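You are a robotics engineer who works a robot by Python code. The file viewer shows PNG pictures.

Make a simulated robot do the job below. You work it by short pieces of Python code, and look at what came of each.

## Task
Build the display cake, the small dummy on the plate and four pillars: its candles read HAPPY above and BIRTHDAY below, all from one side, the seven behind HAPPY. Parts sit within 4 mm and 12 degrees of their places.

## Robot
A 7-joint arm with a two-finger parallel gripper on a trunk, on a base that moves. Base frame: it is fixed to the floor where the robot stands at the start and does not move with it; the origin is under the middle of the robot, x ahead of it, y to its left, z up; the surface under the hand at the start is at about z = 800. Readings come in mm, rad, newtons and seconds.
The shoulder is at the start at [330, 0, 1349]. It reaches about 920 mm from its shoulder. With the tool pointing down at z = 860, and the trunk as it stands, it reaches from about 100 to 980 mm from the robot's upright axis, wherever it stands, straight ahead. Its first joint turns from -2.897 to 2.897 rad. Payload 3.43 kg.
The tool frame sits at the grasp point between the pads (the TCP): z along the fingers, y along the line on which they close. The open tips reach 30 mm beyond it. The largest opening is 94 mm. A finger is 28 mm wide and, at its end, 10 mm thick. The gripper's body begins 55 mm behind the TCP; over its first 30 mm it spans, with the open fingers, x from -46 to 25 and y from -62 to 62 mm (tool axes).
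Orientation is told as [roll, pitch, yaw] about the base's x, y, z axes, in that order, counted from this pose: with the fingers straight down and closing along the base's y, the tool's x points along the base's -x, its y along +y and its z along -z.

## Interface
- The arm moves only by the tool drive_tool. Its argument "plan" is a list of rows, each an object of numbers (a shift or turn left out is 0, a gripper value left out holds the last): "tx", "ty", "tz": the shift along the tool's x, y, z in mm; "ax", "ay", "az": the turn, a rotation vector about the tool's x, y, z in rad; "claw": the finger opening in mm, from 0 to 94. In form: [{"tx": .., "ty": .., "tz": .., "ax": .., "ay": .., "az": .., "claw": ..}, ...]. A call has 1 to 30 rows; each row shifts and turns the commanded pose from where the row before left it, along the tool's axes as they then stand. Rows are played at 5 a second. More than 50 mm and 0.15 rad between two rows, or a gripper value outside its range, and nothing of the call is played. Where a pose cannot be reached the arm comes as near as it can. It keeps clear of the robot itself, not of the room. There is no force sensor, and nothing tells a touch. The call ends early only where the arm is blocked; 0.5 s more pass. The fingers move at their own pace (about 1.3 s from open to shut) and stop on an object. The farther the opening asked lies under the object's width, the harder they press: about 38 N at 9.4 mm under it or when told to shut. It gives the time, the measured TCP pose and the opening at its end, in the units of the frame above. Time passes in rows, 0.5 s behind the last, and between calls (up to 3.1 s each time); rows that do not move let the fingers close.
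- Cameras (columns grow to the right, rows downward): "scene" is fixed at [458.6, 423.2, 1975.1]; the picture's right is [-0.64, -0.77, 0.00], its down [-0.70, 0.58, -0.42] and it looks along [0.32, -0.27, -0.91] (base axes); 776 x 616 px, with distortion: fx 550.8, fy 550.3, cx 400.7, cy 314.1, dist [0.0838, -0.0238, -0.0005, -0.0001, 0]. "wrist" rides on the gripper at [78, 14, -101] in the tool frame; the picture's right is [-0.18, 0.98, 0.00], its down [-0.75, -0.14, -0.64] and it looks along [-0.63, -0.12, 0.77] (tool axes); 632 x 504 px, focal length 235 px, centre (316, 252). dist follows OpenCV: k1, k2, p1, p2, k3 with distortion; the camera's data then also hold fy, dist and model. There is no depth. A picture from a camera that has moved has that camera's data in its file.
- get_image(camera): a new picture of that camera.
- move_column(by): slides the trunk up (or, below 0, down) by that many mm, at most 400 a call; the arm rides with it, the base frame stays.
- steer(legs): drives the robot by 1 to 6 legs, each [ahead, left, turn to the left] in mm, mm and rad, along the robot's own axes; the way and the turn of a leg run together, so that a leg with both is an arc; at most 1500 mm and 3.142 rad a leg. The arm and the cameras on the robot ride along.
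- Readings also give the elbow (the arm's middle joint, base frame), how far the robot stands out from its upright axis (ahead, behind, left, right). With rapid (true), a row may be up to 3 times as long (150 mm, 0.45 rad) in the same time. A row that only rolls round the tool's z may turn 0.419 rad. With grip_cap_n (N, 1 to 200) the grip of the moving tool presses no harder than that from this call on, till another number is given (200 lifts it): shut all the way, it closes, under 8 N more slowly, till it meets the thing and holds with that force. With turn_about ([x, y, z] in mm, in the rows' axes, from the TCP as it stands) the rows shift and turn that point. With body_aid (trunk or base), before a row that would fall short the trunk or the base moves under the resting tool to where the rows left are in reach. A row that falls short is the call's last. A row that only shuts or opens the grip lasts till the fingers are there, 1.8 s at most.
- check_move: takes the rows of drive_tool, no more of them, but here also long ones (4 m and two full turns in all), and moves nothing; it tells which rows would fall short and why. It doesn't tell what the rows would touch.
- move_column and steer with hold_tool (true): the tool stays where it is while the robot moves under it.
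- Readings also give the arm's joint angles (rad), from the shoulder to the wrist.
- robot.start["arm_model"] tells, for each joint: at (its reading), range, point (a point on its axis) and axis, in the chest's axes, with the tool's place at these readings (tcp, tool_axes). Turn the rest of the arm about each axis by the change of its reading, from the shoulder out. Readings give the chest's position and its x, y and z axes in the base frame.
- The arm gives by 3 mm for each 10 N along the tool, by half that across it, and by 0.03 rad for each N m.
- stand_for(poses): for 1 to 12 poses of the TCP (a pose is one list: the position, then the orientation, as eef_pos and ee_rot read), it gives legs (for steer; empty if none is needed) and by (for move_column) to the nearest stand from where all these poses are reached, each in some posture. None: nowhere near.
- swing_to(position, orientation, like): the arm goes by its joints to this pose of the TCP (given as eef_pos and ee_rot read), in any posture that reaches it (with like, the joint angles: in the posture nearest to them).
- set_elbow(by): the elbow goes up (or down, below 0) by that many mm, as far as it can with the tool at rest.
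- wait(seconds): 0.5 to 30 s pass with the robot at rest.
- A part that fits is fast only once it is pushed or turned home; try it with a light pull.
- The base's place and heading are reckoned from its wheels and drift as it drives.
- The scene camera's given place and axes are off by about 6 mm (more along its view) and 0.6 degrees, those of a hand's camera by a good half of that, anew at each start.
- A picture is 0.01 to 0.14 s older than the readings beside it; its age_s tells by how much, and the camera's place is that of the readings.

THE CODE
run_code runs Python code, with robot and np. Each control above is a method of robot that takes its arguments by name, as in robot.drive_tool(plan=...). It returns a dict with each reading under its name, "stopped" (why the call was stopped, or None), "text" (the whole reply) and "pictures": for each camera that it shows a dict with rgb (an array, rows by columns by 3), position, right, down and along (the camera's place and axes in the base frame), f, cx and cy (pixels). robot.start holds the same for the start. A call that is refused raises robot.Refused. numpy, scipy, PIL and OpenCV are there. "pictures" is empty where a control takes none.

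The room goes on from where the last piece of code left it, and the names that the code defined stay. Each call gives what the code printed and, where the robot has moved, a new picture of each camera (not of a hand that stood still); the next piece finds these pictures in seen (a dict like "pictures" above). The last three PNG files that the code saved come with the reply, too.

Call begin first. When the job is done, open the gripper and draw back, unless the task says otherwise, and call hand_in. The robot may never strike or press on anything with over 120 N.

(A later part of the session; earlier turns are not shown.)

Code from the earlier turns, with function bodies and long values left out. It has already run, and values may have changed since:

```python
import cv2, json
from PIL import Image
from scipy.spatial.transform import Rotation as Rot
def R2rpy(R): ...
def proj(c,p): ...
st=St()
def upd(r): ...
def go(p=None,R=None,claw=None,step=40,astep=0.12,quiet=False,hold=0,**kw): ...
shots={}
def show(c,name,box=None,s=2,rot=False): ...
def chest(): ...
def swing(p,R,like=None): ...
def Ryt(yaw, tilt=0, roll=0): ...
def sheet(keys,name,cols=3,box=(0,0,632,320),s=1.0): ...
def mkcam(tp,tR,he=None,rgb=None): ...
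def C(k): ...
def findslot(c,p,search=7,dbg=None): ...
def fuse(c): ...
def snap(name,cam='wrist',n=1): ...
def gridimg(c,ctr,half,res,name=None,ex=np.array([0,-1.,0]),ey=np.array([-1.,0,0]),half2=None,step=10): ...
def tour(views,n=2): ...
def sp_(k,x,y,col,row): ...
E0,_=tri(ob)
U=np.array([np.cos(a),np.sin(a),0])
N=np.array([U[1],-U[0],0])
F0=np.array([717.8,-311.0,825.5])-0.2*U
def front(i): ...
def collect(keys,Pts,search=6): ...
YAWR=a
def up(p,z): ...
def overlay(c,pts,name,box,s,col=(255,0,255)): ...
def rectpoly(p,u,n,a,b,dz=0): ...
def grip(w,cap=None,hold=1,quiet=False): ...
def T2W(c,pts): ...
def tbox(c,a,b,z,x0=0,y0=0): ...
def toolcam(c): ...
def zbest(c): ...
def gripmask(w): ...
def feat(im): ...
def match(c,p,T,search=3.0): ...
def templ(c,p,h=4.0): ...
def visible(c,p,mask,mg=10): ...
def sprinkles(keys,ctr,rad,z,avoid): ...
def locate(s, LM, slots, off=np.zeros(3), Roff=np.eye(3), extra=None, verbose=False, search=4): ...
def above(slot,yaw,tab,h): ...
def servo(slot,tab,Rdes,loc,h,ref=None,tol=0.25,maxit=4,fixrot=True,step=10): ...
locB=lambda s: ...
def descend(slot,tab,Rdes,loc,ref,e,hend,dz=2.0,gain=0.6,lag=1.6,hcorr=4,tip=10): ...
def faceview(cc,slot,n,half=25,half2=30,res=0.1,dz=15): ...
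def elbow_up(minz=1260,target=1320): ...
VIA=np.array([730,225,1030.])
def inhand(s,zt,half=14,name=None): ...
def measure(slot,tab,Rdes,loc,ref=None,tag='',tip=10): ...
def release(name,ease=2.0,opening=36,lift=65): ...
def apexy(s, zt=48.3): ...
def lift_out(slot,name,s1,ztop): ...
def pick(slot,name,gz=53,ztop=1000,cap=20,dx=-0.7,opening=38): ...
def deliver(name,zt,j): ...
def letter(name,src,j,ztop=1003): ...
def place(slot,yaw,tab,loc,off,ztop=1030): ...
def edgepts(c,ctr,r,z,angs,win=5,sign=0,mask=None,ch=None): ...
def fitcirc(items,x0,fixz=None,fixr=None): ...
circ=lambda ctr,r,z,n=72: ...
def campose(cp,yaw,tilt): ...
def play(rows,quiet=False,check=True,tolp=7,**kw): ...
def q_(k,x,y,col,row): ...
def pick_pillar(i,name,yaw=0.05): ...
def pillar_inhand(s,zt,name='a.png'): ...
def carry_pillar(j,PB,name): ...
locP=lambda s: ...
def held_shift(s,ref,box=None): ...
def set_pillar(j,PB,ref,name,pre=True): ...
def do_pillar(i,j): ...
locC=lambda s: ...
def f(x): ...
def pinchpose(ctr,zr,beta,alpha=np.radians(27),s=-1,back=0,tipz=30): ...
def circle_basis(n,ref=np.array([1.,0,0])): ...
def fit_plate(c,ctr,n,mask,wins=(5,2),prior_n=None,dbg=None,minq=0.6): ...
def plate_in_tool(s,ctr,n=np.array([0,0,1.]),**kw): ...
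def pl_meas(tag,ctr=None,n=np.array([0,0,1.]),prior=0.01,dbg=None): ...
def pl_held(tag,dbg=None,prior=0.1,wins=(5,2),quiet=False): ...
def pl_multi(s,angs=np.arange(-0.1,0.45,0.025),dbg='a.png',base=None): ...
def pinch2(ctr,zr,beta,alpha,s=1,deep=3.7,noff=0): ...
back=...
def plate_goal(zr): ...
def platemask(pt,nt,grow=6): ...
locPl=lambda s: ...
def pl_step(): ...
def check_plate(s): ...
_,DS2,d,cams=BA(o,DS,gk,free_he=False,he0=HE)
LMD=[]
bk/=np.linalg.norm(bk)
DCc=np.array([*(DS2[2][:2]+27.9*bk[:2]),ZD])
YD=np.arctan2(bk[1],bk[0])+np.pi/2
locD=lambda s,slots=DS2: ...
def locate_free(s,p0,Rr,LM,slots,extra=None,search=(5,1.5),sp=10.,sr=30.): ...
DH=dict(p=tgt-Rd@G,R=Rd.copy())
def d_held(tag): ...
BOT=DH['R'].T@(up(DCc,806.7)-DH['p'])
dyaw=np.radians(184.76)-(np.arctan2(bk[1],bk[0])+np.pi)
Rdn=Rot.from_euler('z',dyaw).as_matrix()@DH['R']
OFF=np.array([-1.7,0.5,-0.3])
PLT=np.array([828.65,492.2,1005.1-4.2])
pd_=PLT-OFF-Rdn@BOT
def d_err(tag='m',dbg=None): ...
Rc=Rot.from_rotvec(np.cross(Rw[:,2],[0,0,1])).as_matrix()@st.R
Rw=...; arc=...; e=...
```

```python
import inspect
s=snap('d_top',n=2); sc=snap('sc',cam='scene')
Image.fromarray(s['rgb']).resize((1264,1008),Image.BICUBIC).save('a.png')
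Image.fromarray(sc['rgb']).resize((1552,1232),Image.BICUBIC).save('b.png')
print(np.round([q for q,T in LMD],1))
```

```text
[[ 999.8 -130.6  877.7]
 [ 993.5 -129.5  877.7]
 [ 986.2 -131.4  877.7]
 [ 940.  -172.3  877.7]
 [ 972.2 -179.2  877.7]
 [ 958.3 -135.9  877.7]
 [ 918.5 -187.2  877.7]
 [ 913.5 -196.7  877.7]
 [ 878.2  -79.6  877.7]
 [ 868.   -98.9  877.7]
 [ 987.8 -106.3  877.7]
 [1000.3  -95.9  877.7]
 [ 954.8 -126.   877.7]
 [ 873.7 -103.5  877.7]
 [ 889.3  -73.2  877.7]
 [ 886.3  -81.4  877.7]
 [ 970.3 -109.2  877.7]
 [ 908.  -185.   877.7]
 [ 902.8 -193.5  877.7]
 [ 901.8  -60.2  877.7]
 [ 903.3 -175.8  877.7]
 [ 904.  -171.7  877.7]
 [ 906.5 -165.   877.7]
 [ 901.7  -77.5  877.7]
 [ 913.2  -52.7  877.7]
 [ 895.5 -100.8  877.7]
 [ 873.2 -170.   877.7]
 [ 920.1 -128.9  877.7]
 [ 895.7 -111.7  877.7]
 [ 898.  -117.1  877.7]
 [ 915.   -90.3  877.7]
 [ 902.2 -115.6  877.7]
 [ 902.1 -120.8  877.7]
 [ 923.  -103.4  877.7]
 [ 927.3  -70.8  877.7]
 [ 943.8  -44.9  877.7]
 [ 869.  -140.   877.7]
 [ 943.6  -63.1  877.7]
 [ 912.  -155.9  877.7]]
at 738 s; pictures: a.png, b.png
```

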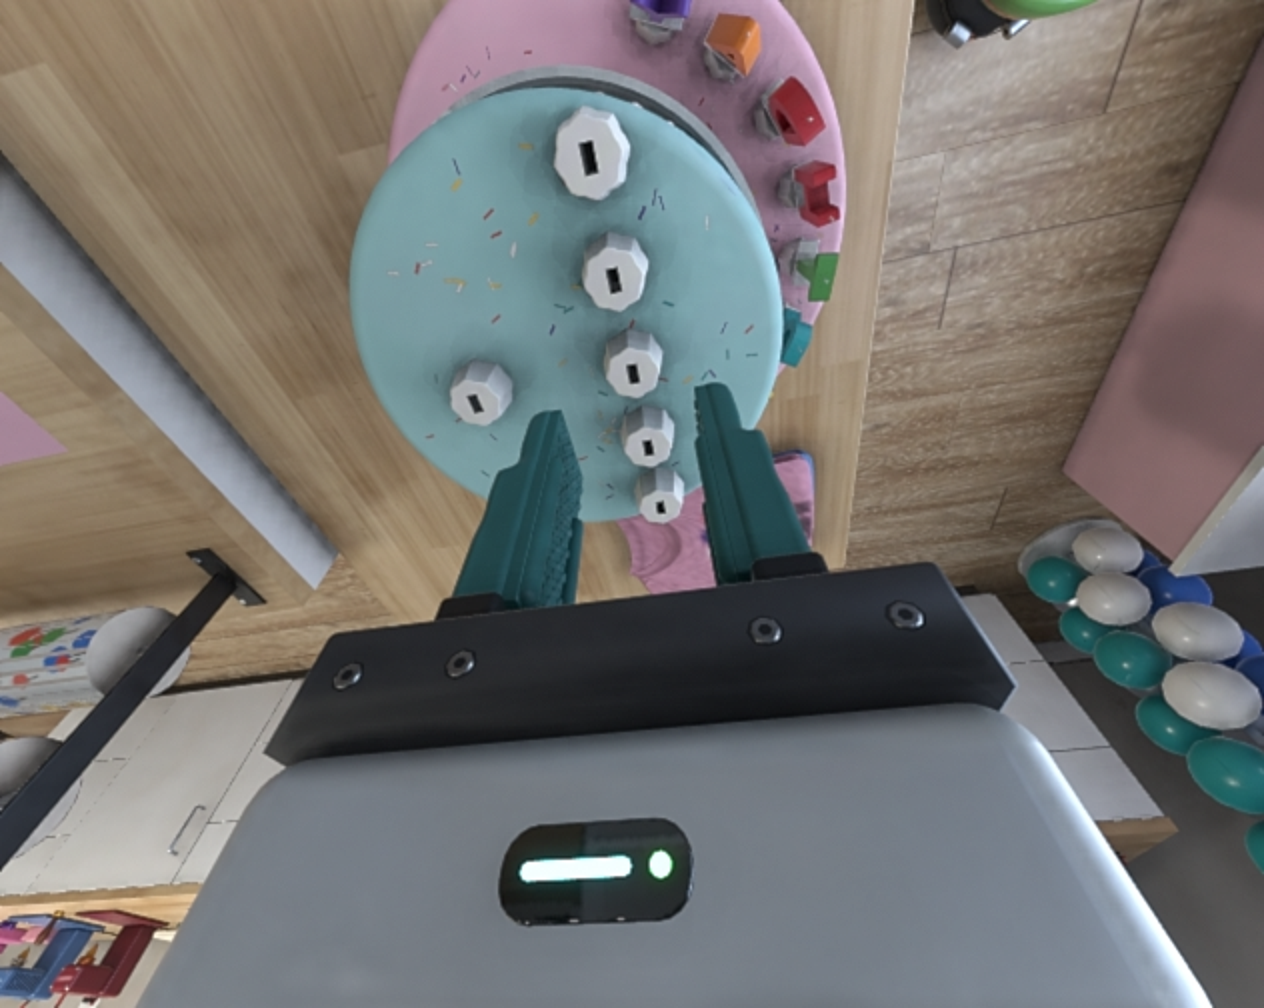

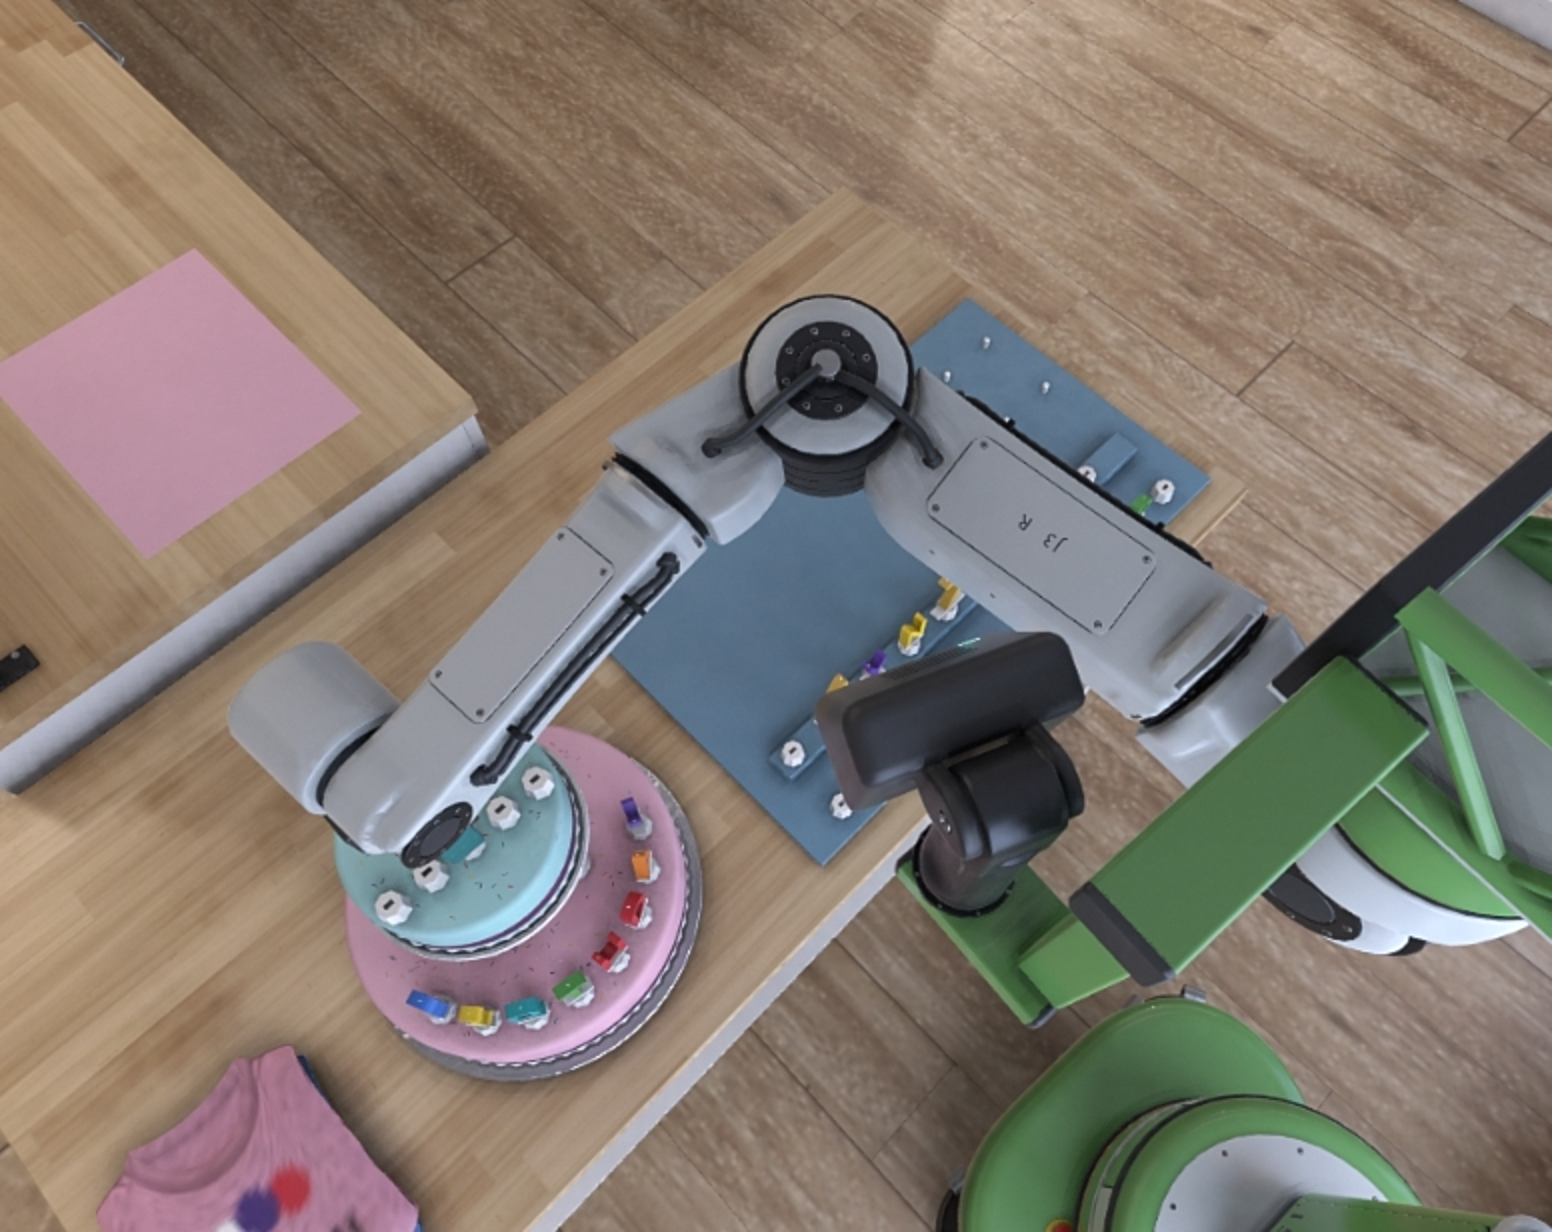

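```python
DT=dict(yaw=-1.153,c=np.array([829.8,492.3,999.2]))
D0=up(DCc,806.7)
def Rz_(a): return Rot.from_euler('z',a).as_matrix()
def d2r(p): return (Rz_(DT['yaw'])@(np.array(p)-D0).T).T+DT['c']
def locD(s,extra=None,verbose=False,search=4):
    Ro=Rz_(-DT['yaw']);off=D0-Ro@DT['c']
    p,R,info=locate(s,LMD,DS2,off,Ro,extra=extra,search=search)
    return d2r(p),Ro.T@R,info
rec=[]
def dv(s):
    p,R,info=locD(s); pr=0.6*s['ap']+0.4*s['cp']
    print(info, 'pos diff',np.round(p-pr,2),'rot',np.round(1000*Rot.from_matrix(R@s['aR'].T).as_rotvec(),1)); rec.append((s,p,R))
dv(shots['d_top'])
for nm,p,y in [('dt1',(800,545,1175),1.655),('dt2',(868,496,1190),1.655),('dt3',(806,440,1175),1.655)]:
    go(p,Ryt(y),hold=2,quiet=True);s=snap(nm,n=2);dv(s);print(st.r['elbow'],np.round(st.r['joint angles'],2))
sheet(['d_top','dt1','dt2','dt3'],'a.png',2)
print(d2r(DS2))
```

```text
{'n': 20, 'ns': 6, 'med': 0.03, 'dx': [0.3, 0.3, -0.4, -1.1, 0.3, 1.4]} pos diff [ 0.4 -0.1 -0.3] rot [-0.2  1.1  1.4]
{'n': 35, 'ns': 5, 'med': 0.04, 'dx': [0.0, 0.1, -0.3, -0.0, 0.6, 1.3]} pos diff [ 0.1  0.  -0.3] rot [0.6 0.3 1.3]
[737.8, 210.0, 1438.5] [-0.2  1.8 -1.8  1.5  1.8 -1.4  0. ]
{'n': 26, 'ns': 5, 'med': 0.03, 'dx': [-0.0, -0.0, -0.7, 0.5, 0.1, 1.1]} pos diff [-0.   0.  -0.8] rot [ 0.3 -0.4  1.1]
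[746.4, 175.6, 1446.5] [-0.1  1.7 -1.8  1.4  1.8 -1.4 -0.1]
{'n': 11, 'ns': 5, 'med': 0.03, 'dx': [-0.2, 0.3, -0.3, -0.3, 0.0, 0.5]} pos diff [ 0.2  0.3 -0.3] rot [-0.1  0.3  0.5]
[756.0, 105.8, 1460.3] [ 0.   1.8 -1.8  1.8  1.7 -1.3  0.1]
[[ 807.7  418.6 1087. ]
 [ 804.8  454.4 1087. ]
 [ 802.   490.1 1086.9]
 [ 799.1  525.8 1086.9]
 [ 796.3  561.6 1086.9]
 [ 869.5  495.5 1086.9]]
at 742 s; pictures: scene, wrist, a.png
```

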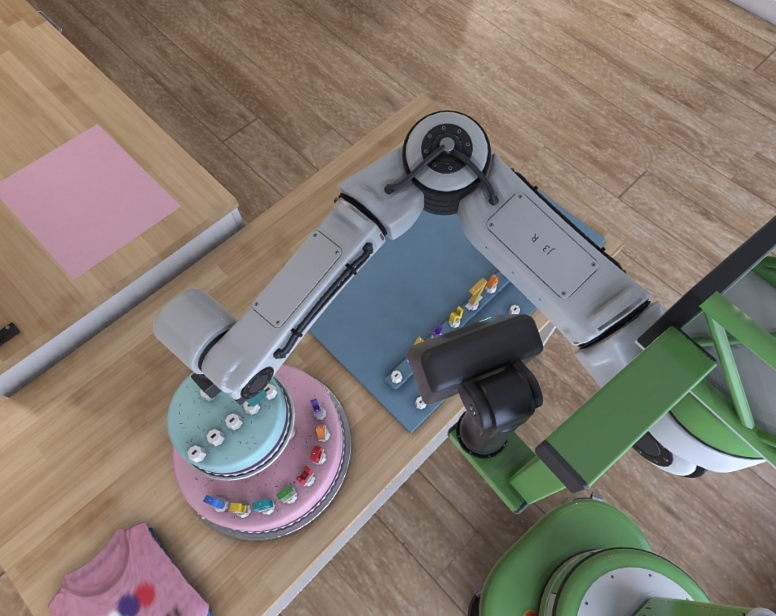

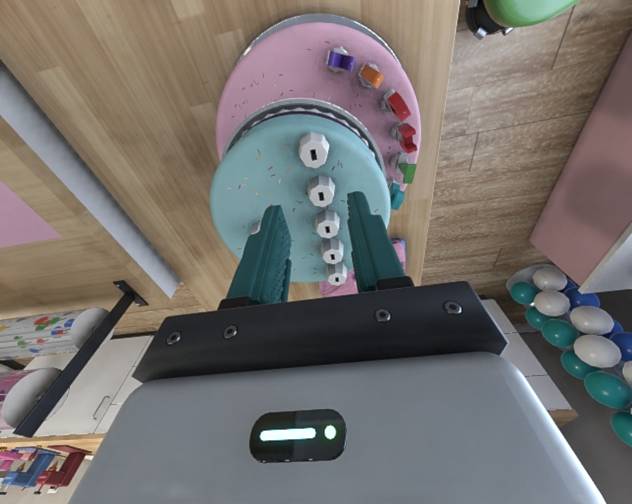

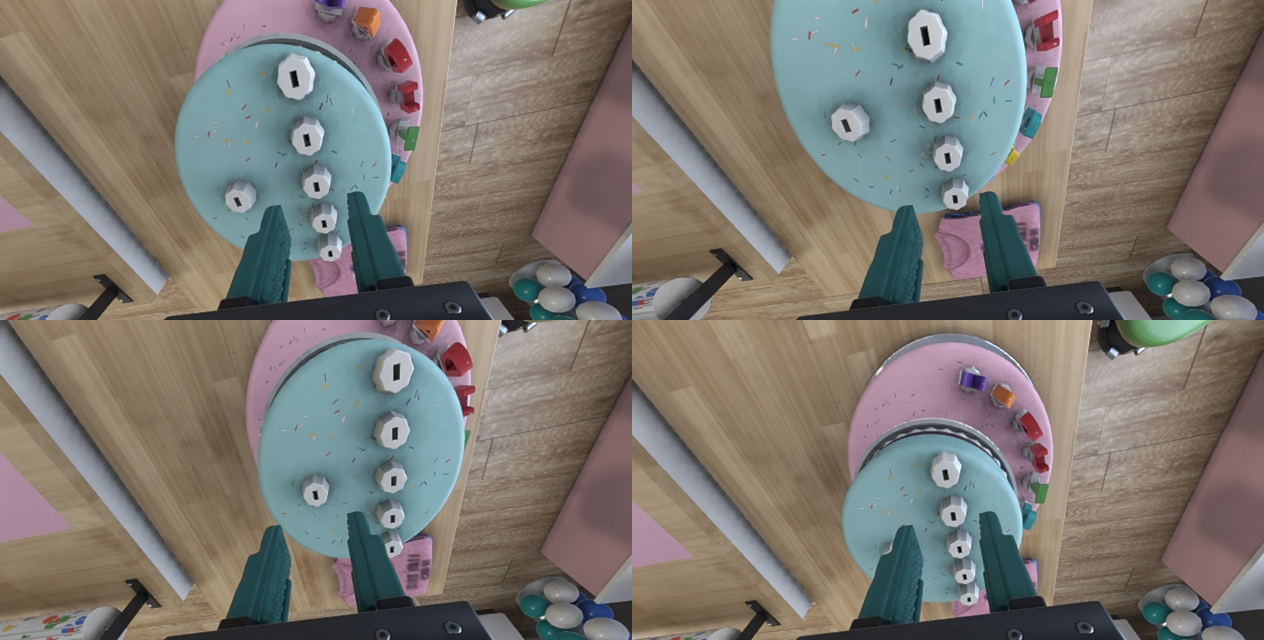

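```python
DSR=d2r(DS2); YH=YD+DT['yaw']
go([770,280,1200],quiet=True); go(VIA,Ryt(1.5),quiet=True); elbow_up()
print(st.r['elbow'],np.round(st.r['joint angles'],2))
print([np.round(front(i),1).tolist() for i in range(8)]);print([np.round(back(i),1).tolist() for i in range(9)])
for k in ['r1','r2','r3','r7','r8','vB','vF','vF2']: print(k,shots[k]['cp'],np.round(shots[k]['position']),np.round(shots[k]['along'],2))
sheet(['r1','r2','r3','r7','r8','vB','vF','vF2'],'a.png',3)
```

```text
[720.4, -84.6, 1385.0] [ 0.6  1.6 -2.1  2.4  1.2 -1.1  0.4]
[[717.8, -311.2, 824.0], [712.5, -249.4, 824.0], [707.3, -187.6, 824.0], [702.0, -125.9, 824.0], [696.7, -64.1, 824.0], [691.4, -2.3, 824.0], [686.2, 59.5, 824.0], [680.9, 121.2, 824.0]]
Traceback (most recent call last):
  File "code98", line 4, in <module>
    print([np.round(front(i),1).tolist() for i in range(8)]);print([np.round(back(i),1).tolist() for i in range(9)])
                                                                             ~~~~^^^
TypeError: 'int' object is not callable
at 745 s; pictures: scene, wrist
```

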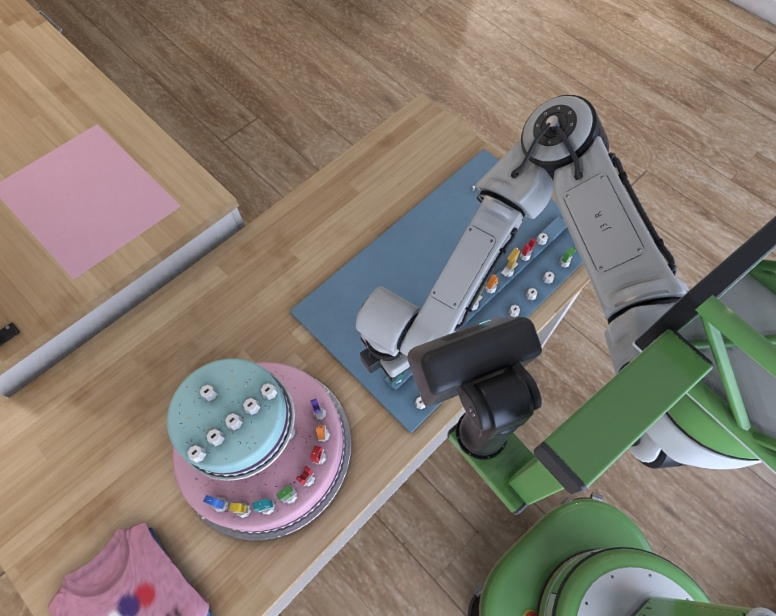

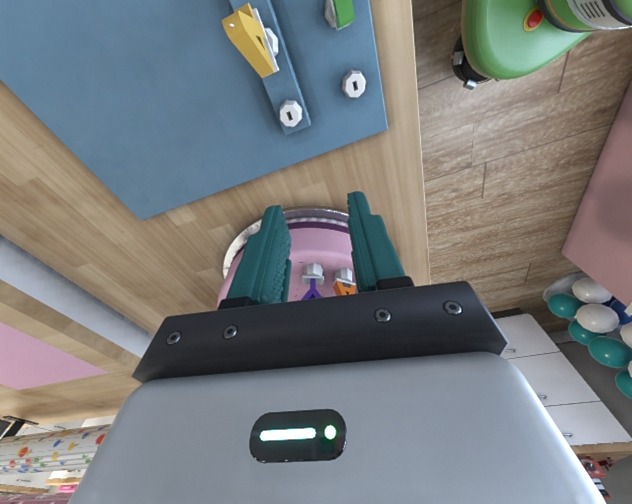

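```python
import linecache
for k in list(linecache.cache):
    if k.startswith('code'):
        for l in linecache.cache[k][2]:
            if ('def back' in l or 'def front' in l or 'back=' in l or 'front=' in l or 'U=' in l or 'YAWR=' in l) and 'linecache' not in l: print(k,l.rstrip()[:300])
print(U,N,YAWR,bk)
for k in ['r1','r2','r3','r7','r8','vB','vF','vF2']: print(k,shots[k]['cp'],np.round(shots[k]['position']),np.round(shots[k]['along'],2))
sheet(['r1','r2','r3','r7','r8','vB','vF','vF2'],'a.png',3)
```

```text
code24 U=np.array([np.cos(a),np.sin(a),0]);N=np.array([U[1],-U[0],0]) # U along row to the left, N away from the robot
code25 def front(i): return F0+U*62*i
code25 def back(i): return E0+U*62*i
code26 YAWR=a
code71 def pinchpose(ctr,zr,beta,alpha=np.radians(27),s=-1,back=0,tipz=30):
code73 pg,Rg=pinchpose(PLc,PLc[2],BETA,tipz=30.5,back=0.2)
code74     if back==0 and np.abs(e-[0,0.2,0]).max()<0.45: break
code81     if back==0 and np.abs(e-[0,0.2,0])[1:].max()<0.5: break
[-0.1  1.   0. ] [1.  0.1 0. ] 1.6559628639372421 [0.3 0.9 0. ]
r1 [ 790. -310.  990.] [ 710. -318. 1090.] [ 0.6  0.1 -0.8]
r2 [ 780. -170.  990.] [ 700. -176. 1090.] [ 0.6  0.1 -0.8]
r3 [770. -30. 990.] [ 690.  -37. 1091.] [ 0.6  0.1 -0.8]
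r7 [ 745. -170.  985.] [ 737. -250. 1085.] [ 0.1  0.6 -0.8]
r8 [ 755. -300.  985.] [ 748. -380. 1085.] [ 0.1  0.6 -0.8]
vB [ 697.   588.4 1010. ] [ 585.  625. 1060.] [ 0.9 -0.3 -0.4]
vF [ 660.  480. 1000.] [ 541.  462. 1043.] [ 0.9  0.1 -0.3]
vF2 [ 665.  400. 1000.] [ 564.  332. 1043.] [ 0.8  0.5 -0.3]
at 745 s; pictures: a.png
```

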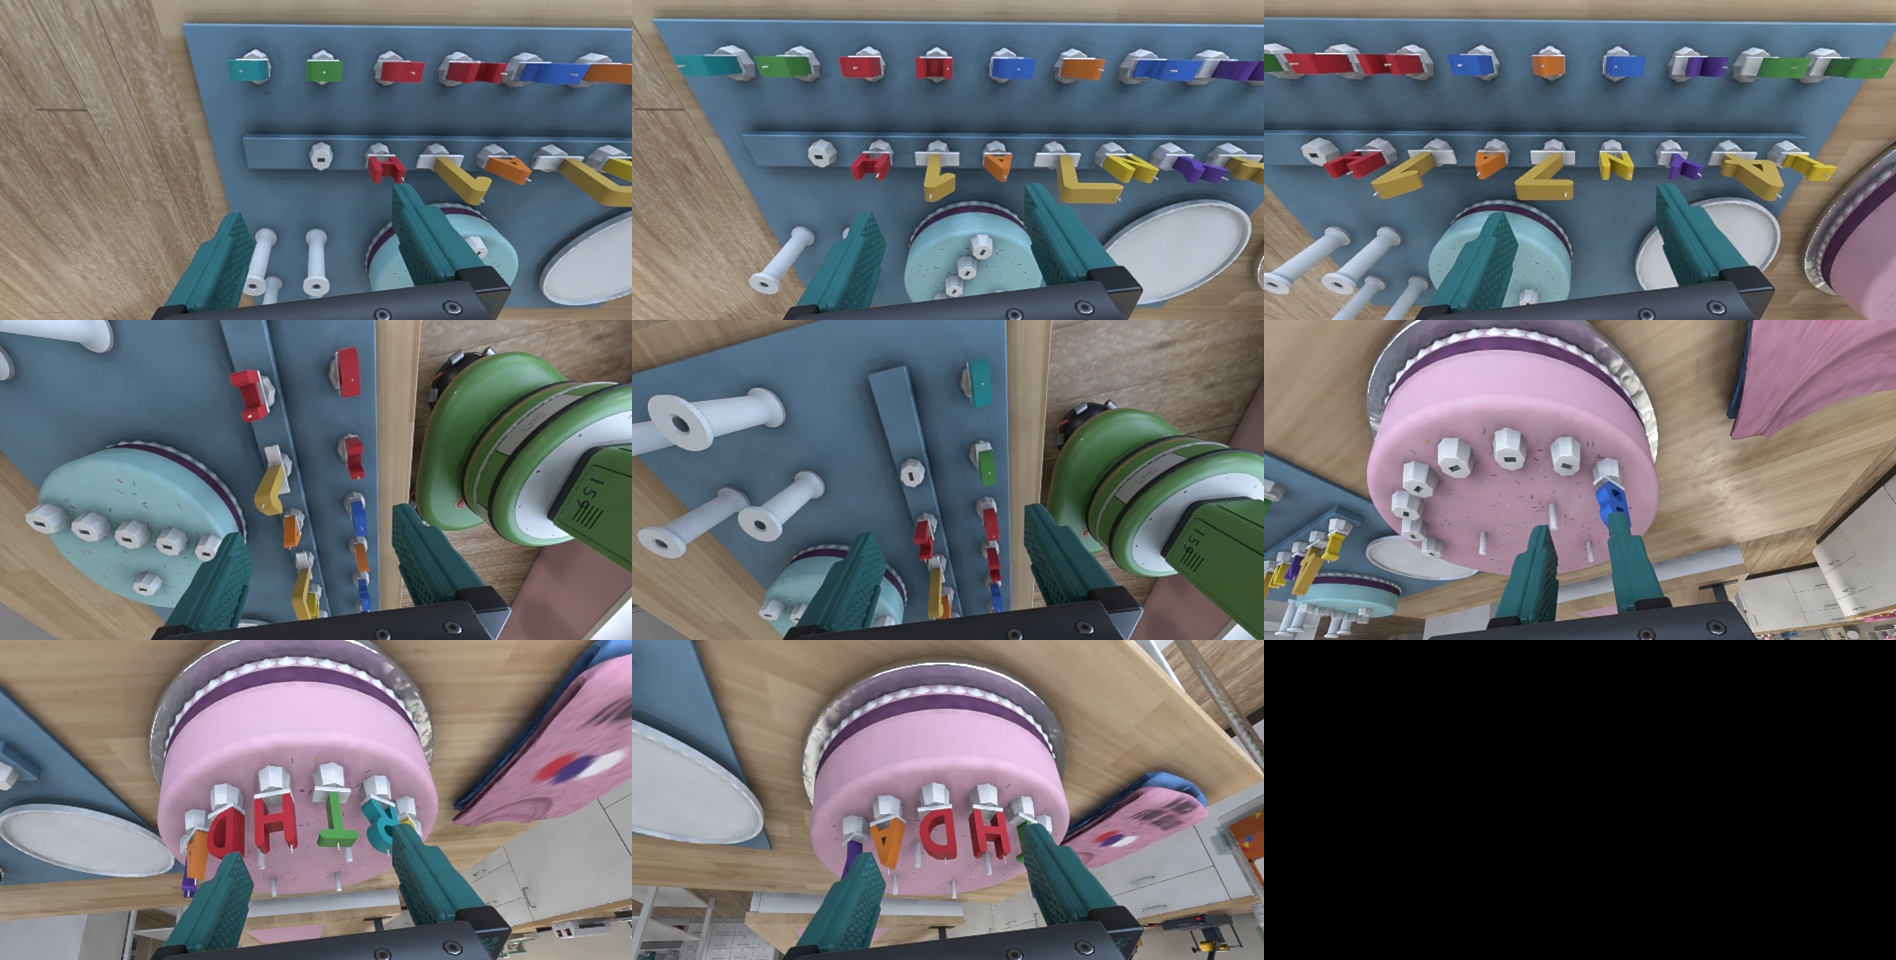

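```python
def back(i): return E0+U*62*i
print(E0,F0,[np.round(back(i),1).tolist() for i in range(9)])
def rackcheck(s):
    c=C(s)
    for nm,fn,r in(('f',front,range(-1,9)),('b',back,range(0,9))):
        for i in r:
            if visible(c,fn(i),gripmask(s['w'])):
                f=findslot(c,fn(i),5)
                if f: print(nm,i,np.round(f['p']-fn(i),1)[:2],round(f['L'],1),end='; ')
    print()
go([760,-60,1020],Ryt(YAWR),hold=2,quiet=True);s=snap('k1',n=2);rackcheck(s)
go(up(back(1),1003),hold=2,quiet=True);s=snap('k2',n=2);rackcheck(s)
print(st.r['elbow'])
sheet(['k1','k2'],'a.png',2,s=1.4)
```

```text
[ 791.9 -304.9  839.9] [ 717.8 -311.2  824. ] [[791.9, -304.9, 839.9], [786.6, -243.1, 839.9], [781.3, -181.4, 839.9], [776.0, -119.6, 839.9], [770.8, -57.8, 839.9], [765.5, 4.0, 839.9], [760.2, 65.7, 839.9], [754.9, 127.5, 839.9], [749.7, 189.3, 839.9]]
f 3 [ 0.4 -0.9] 8.3; f 4 [ 0.7 -1. ] 8.2; 
f 1 [-1.1 -0.6] 8.2; f 2 [-0.8 -0.4] 8.2; b 0 [-0.6 -0.6] 8.3; 
[513.6, -261.8, 1418.9]
at 748 s; pictures: scene, wrist, a.png
```

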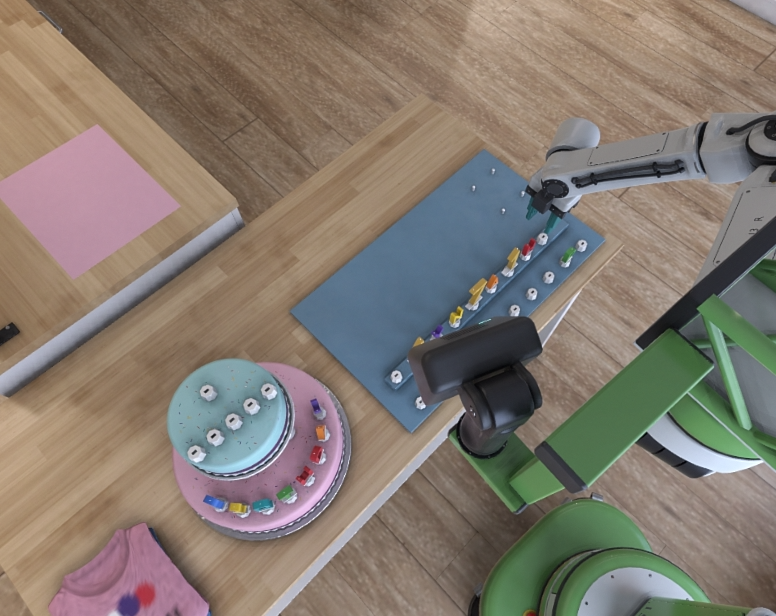

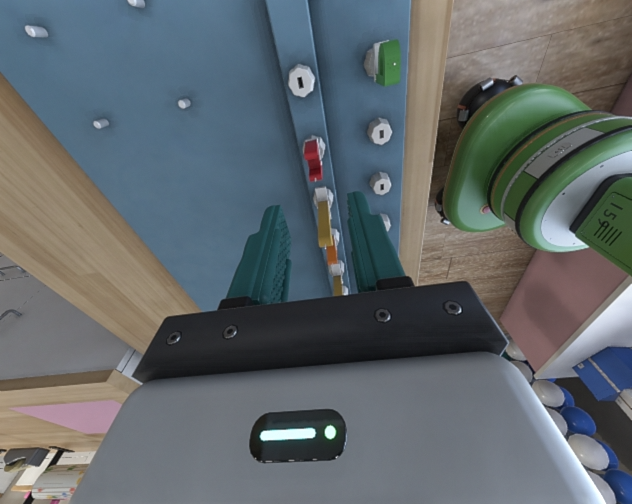

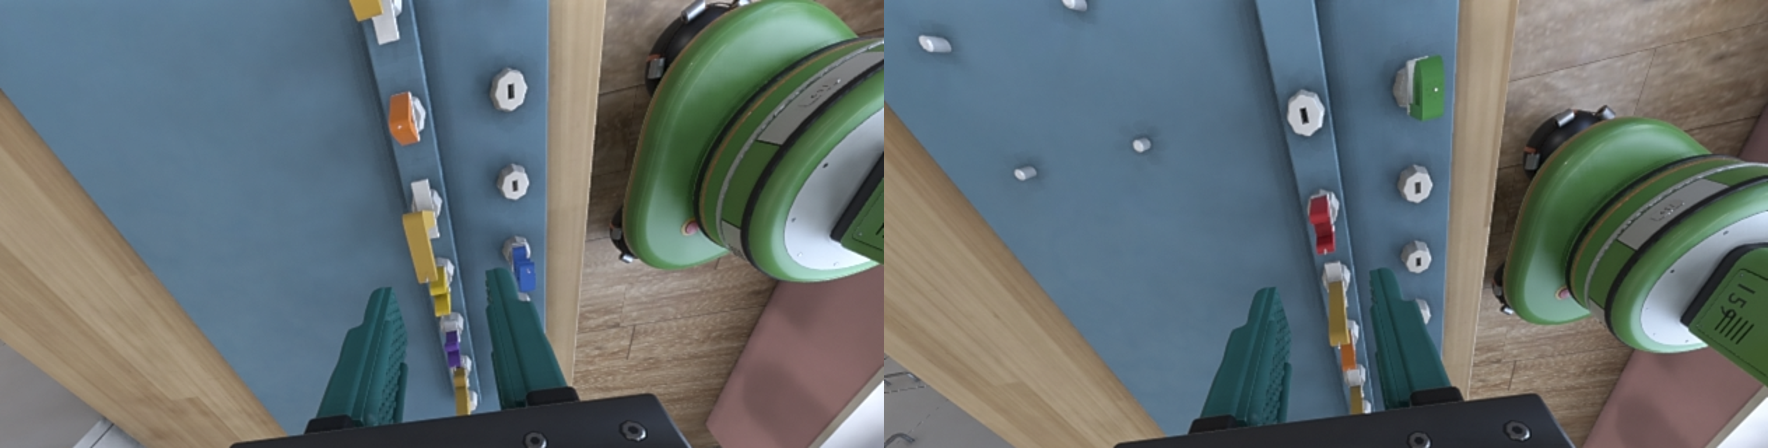

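```python
zt=pick(back(1),'H2',ztop=1003)
go([760,-60,1020],quiet=True)
go(VIA,Ryt(1.3),hold=1,quiet=True);s=snap('H2_via',n=2)
tab=inhand(s,zt,name='a.png');print(tab,st.r['elbow'])
sheet(['H2_pre','H2_g','H2_l','H2_via'],'b.png',4,box=(250,100,390,300),s=3)
```

```text
H2 width 11.6 z 52.17 err [-1.6  0.4 -1.5] (-3.5, 11) (-0.95, 24)
 slot [-1.6 -1.1  0. ] slip (-0.25, 0.9) w 11.6
inhand x 0.07 peaks [(np.float64(0.0), 21)]
[ 0.1  0.2 52.2] [687.8, -114.1, 1281.3]
at 761 s; pictures: scene, wrist, a.png, b.png
```

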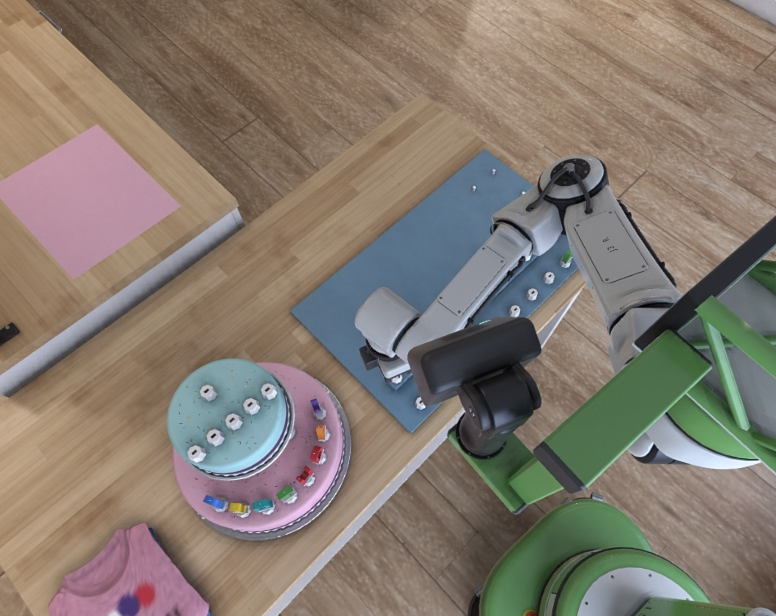

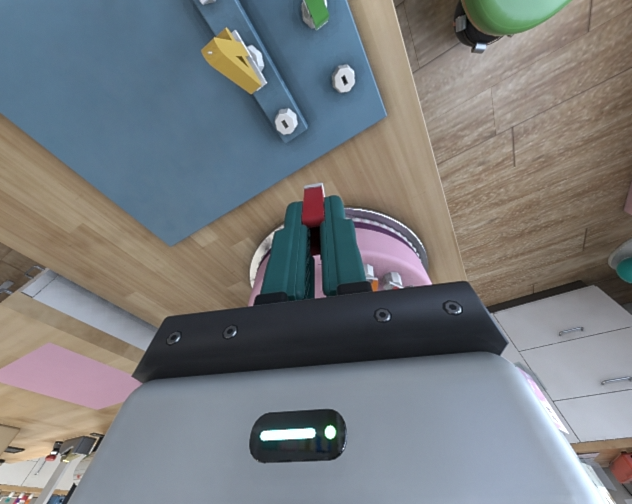

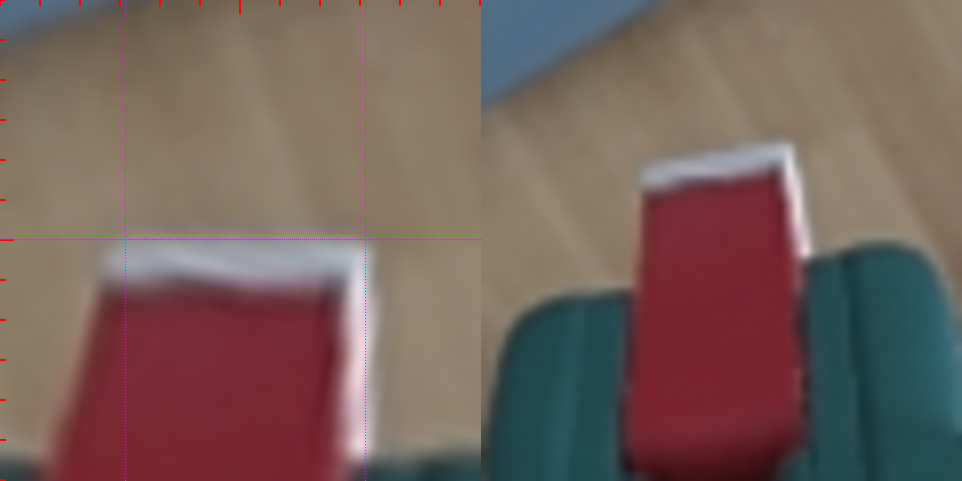

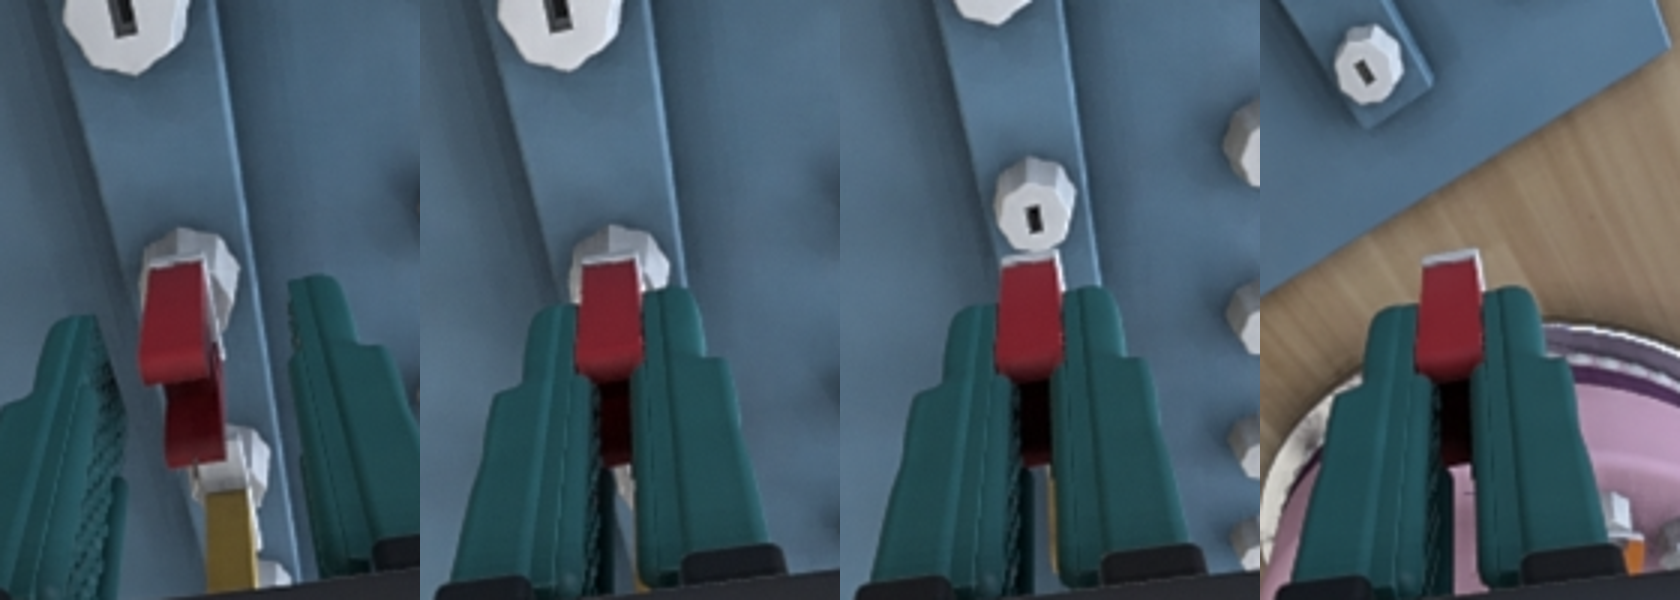

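```python
def toD(z=1215):
    go([765,265,z],Ryt(1.5),quiet=True); elbow_up(1300,1360)
toD(); print(st.r['elbow'])
e,s,ok,ref=place(DSR[4],YH,tab,locD,np.array([0.1,0,-0.4]),ztop=1215)
print(e,ok,st.r['elbow'])
show(s,'a.png',(200,60,440,300),4)
```

```text
[724.1, -76.5, 1396.3]
[h23.9 x0.1 y-1.6 lag-0.5 n33] [h20.3 x0.7 y0.3 lag-0.1 n33 slip-0.25] [h20.0 x-0.1 y-0.7 lag-0.4 n33] [h20.5 x-0.3 y0.5 lag0.1 n33] [h19.1 x-0.4 y0.1 lag0.6 n33] [h16.6 x0.1 y0.6 lag0.1 n33] [h14.5 x0.1 y0.2 lag0.1 n33] [h12.3 x-0.1 y-0.2 lag-0.2 n33 slip-0.25] [h10.4 x-0.6 y0.3 lag-0.0 n33] [h8.4 x-0.8 y0.2 lag-0.0 n33 slip-0.25] [h6.7 x-0.9 y-0.0 lag0.2 n32 slip-0.25] [h4.8 x-0.9 y-0.0 lag0.3 n32] [h2.4 x-1.0 y-0.0 lag-0.1 n32] [h1.1 x-0.8 y0.3 lag0.7 n31] [h-1.3 x-0.9 y-0.0 lag0.2 n31] [h-1.7 x-0.8 y0.1 lag1.9 n31 slip-0.25] [h-1.7 x-0.9 y0.1 lag3.9 n31 slip-0.25] contact? 3.23 (-0.25, 0.92)
[-0.1  0.9 -1.7] False [736.8, 221.4, 1354.6]
at 775 s; pictures: scene, wrist, a.png
```

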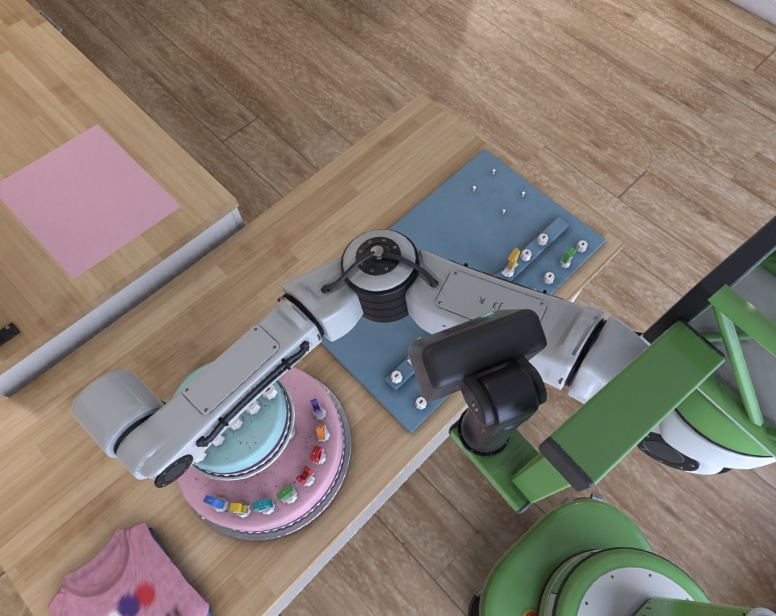

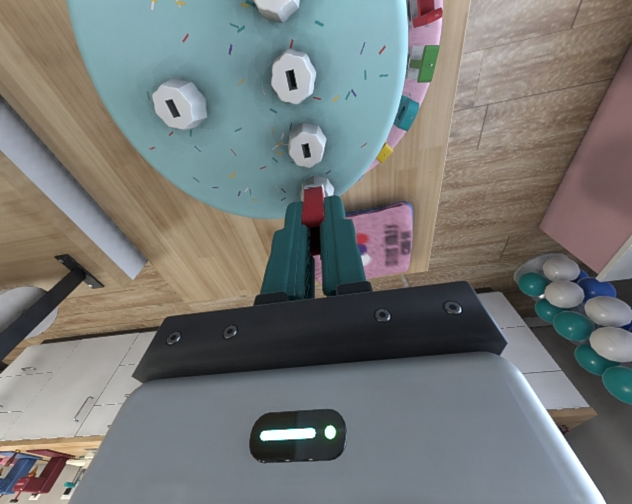

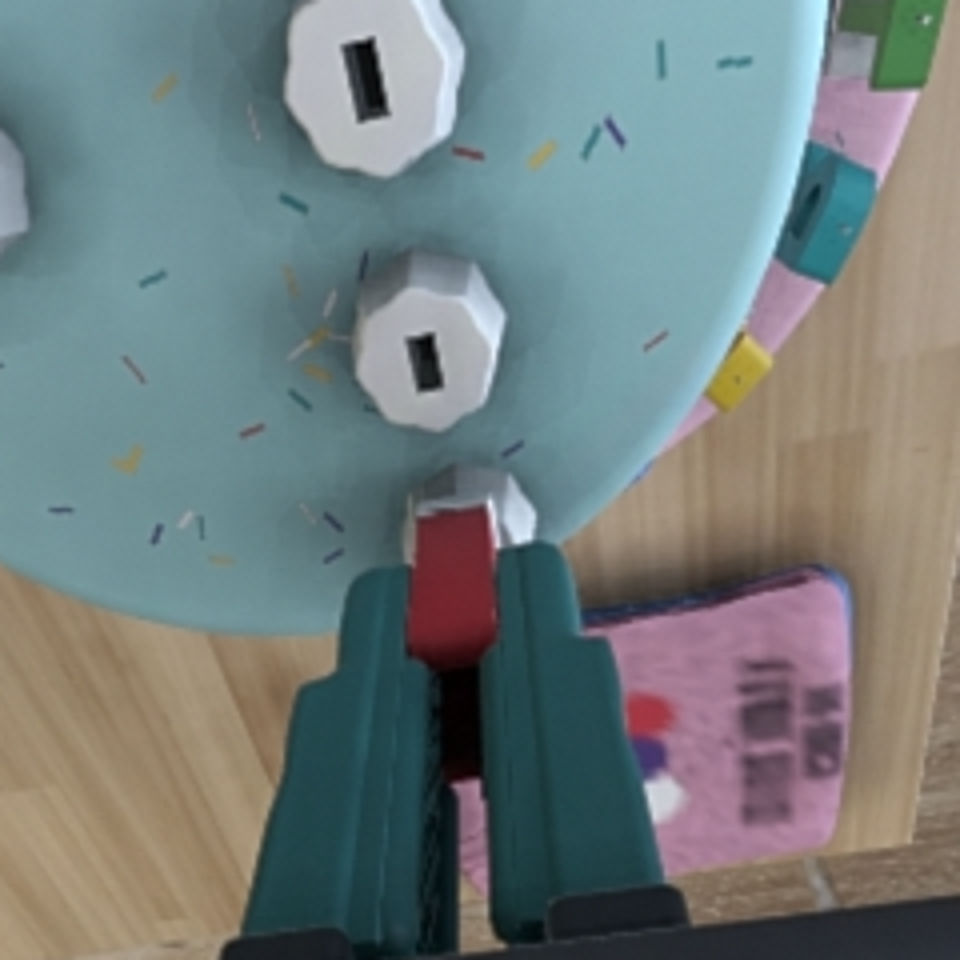

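```python
release('H2',ease=3.0,lift=75)
s=shots['H2_up'];dv(s);show(s,'b.png',(160,20,460,300),3)
def fromD():
    go(up(st.p,max(st.p[2],1215)),quiet=True)
    go([765,265,1215],Ryt(1.5),quiet=True);go(VIA,Ryt(1.5),quiet=True);elbow_up()
def fetch(name,src,ztop=1003):
    if src[1]<-100: go([760,-60,1020],Ryt(YAWR),quiet=True)
    zt=pick(src,name,ztop=ztop)
    if st.p[1]<-100: go([760,-60,1020],quiet=True)
    go(VIA,Ryt(1.3),hold=1,quiet=True);s=snap(name+'_via',n=2)
    tab=inhand(s,zt,name='a.png');print(tab,st.r['elbow'])
    sheet([name+'_pre',name+'_g',name+'_l',name+'_via'],'c.png',4,box=(250,100,390,300),s=3)
    return tab
fromD(); tab=fetch('A2',back(3))
```

```text
released H2 35.9
{'n': 33, 'ns': 3, 'med': 0.04, 'dx': [-0.1, 0.7, -0.5, -0.6, 1.3, -0.6]} pos diff [ 0.6  0.4 -0.5] rot [ 0.9  1.1 -0.6]
A2 width 11.4 z 52.28 err [-0.9  0.3 -1.2] (-1.9, 18) (-0.85, 13)
 slot [0.1 0.4 0. ] slip (0.0, 0.99) w 11.4
inhand x -0.18 peaks [(np.float64(-0.2), 22)]
[-0.2  0.2 52.3] [663.3, -111.9, 1235.8]
at 796 s; pictures: scene, wrist, b.png, a.png, c.png
```

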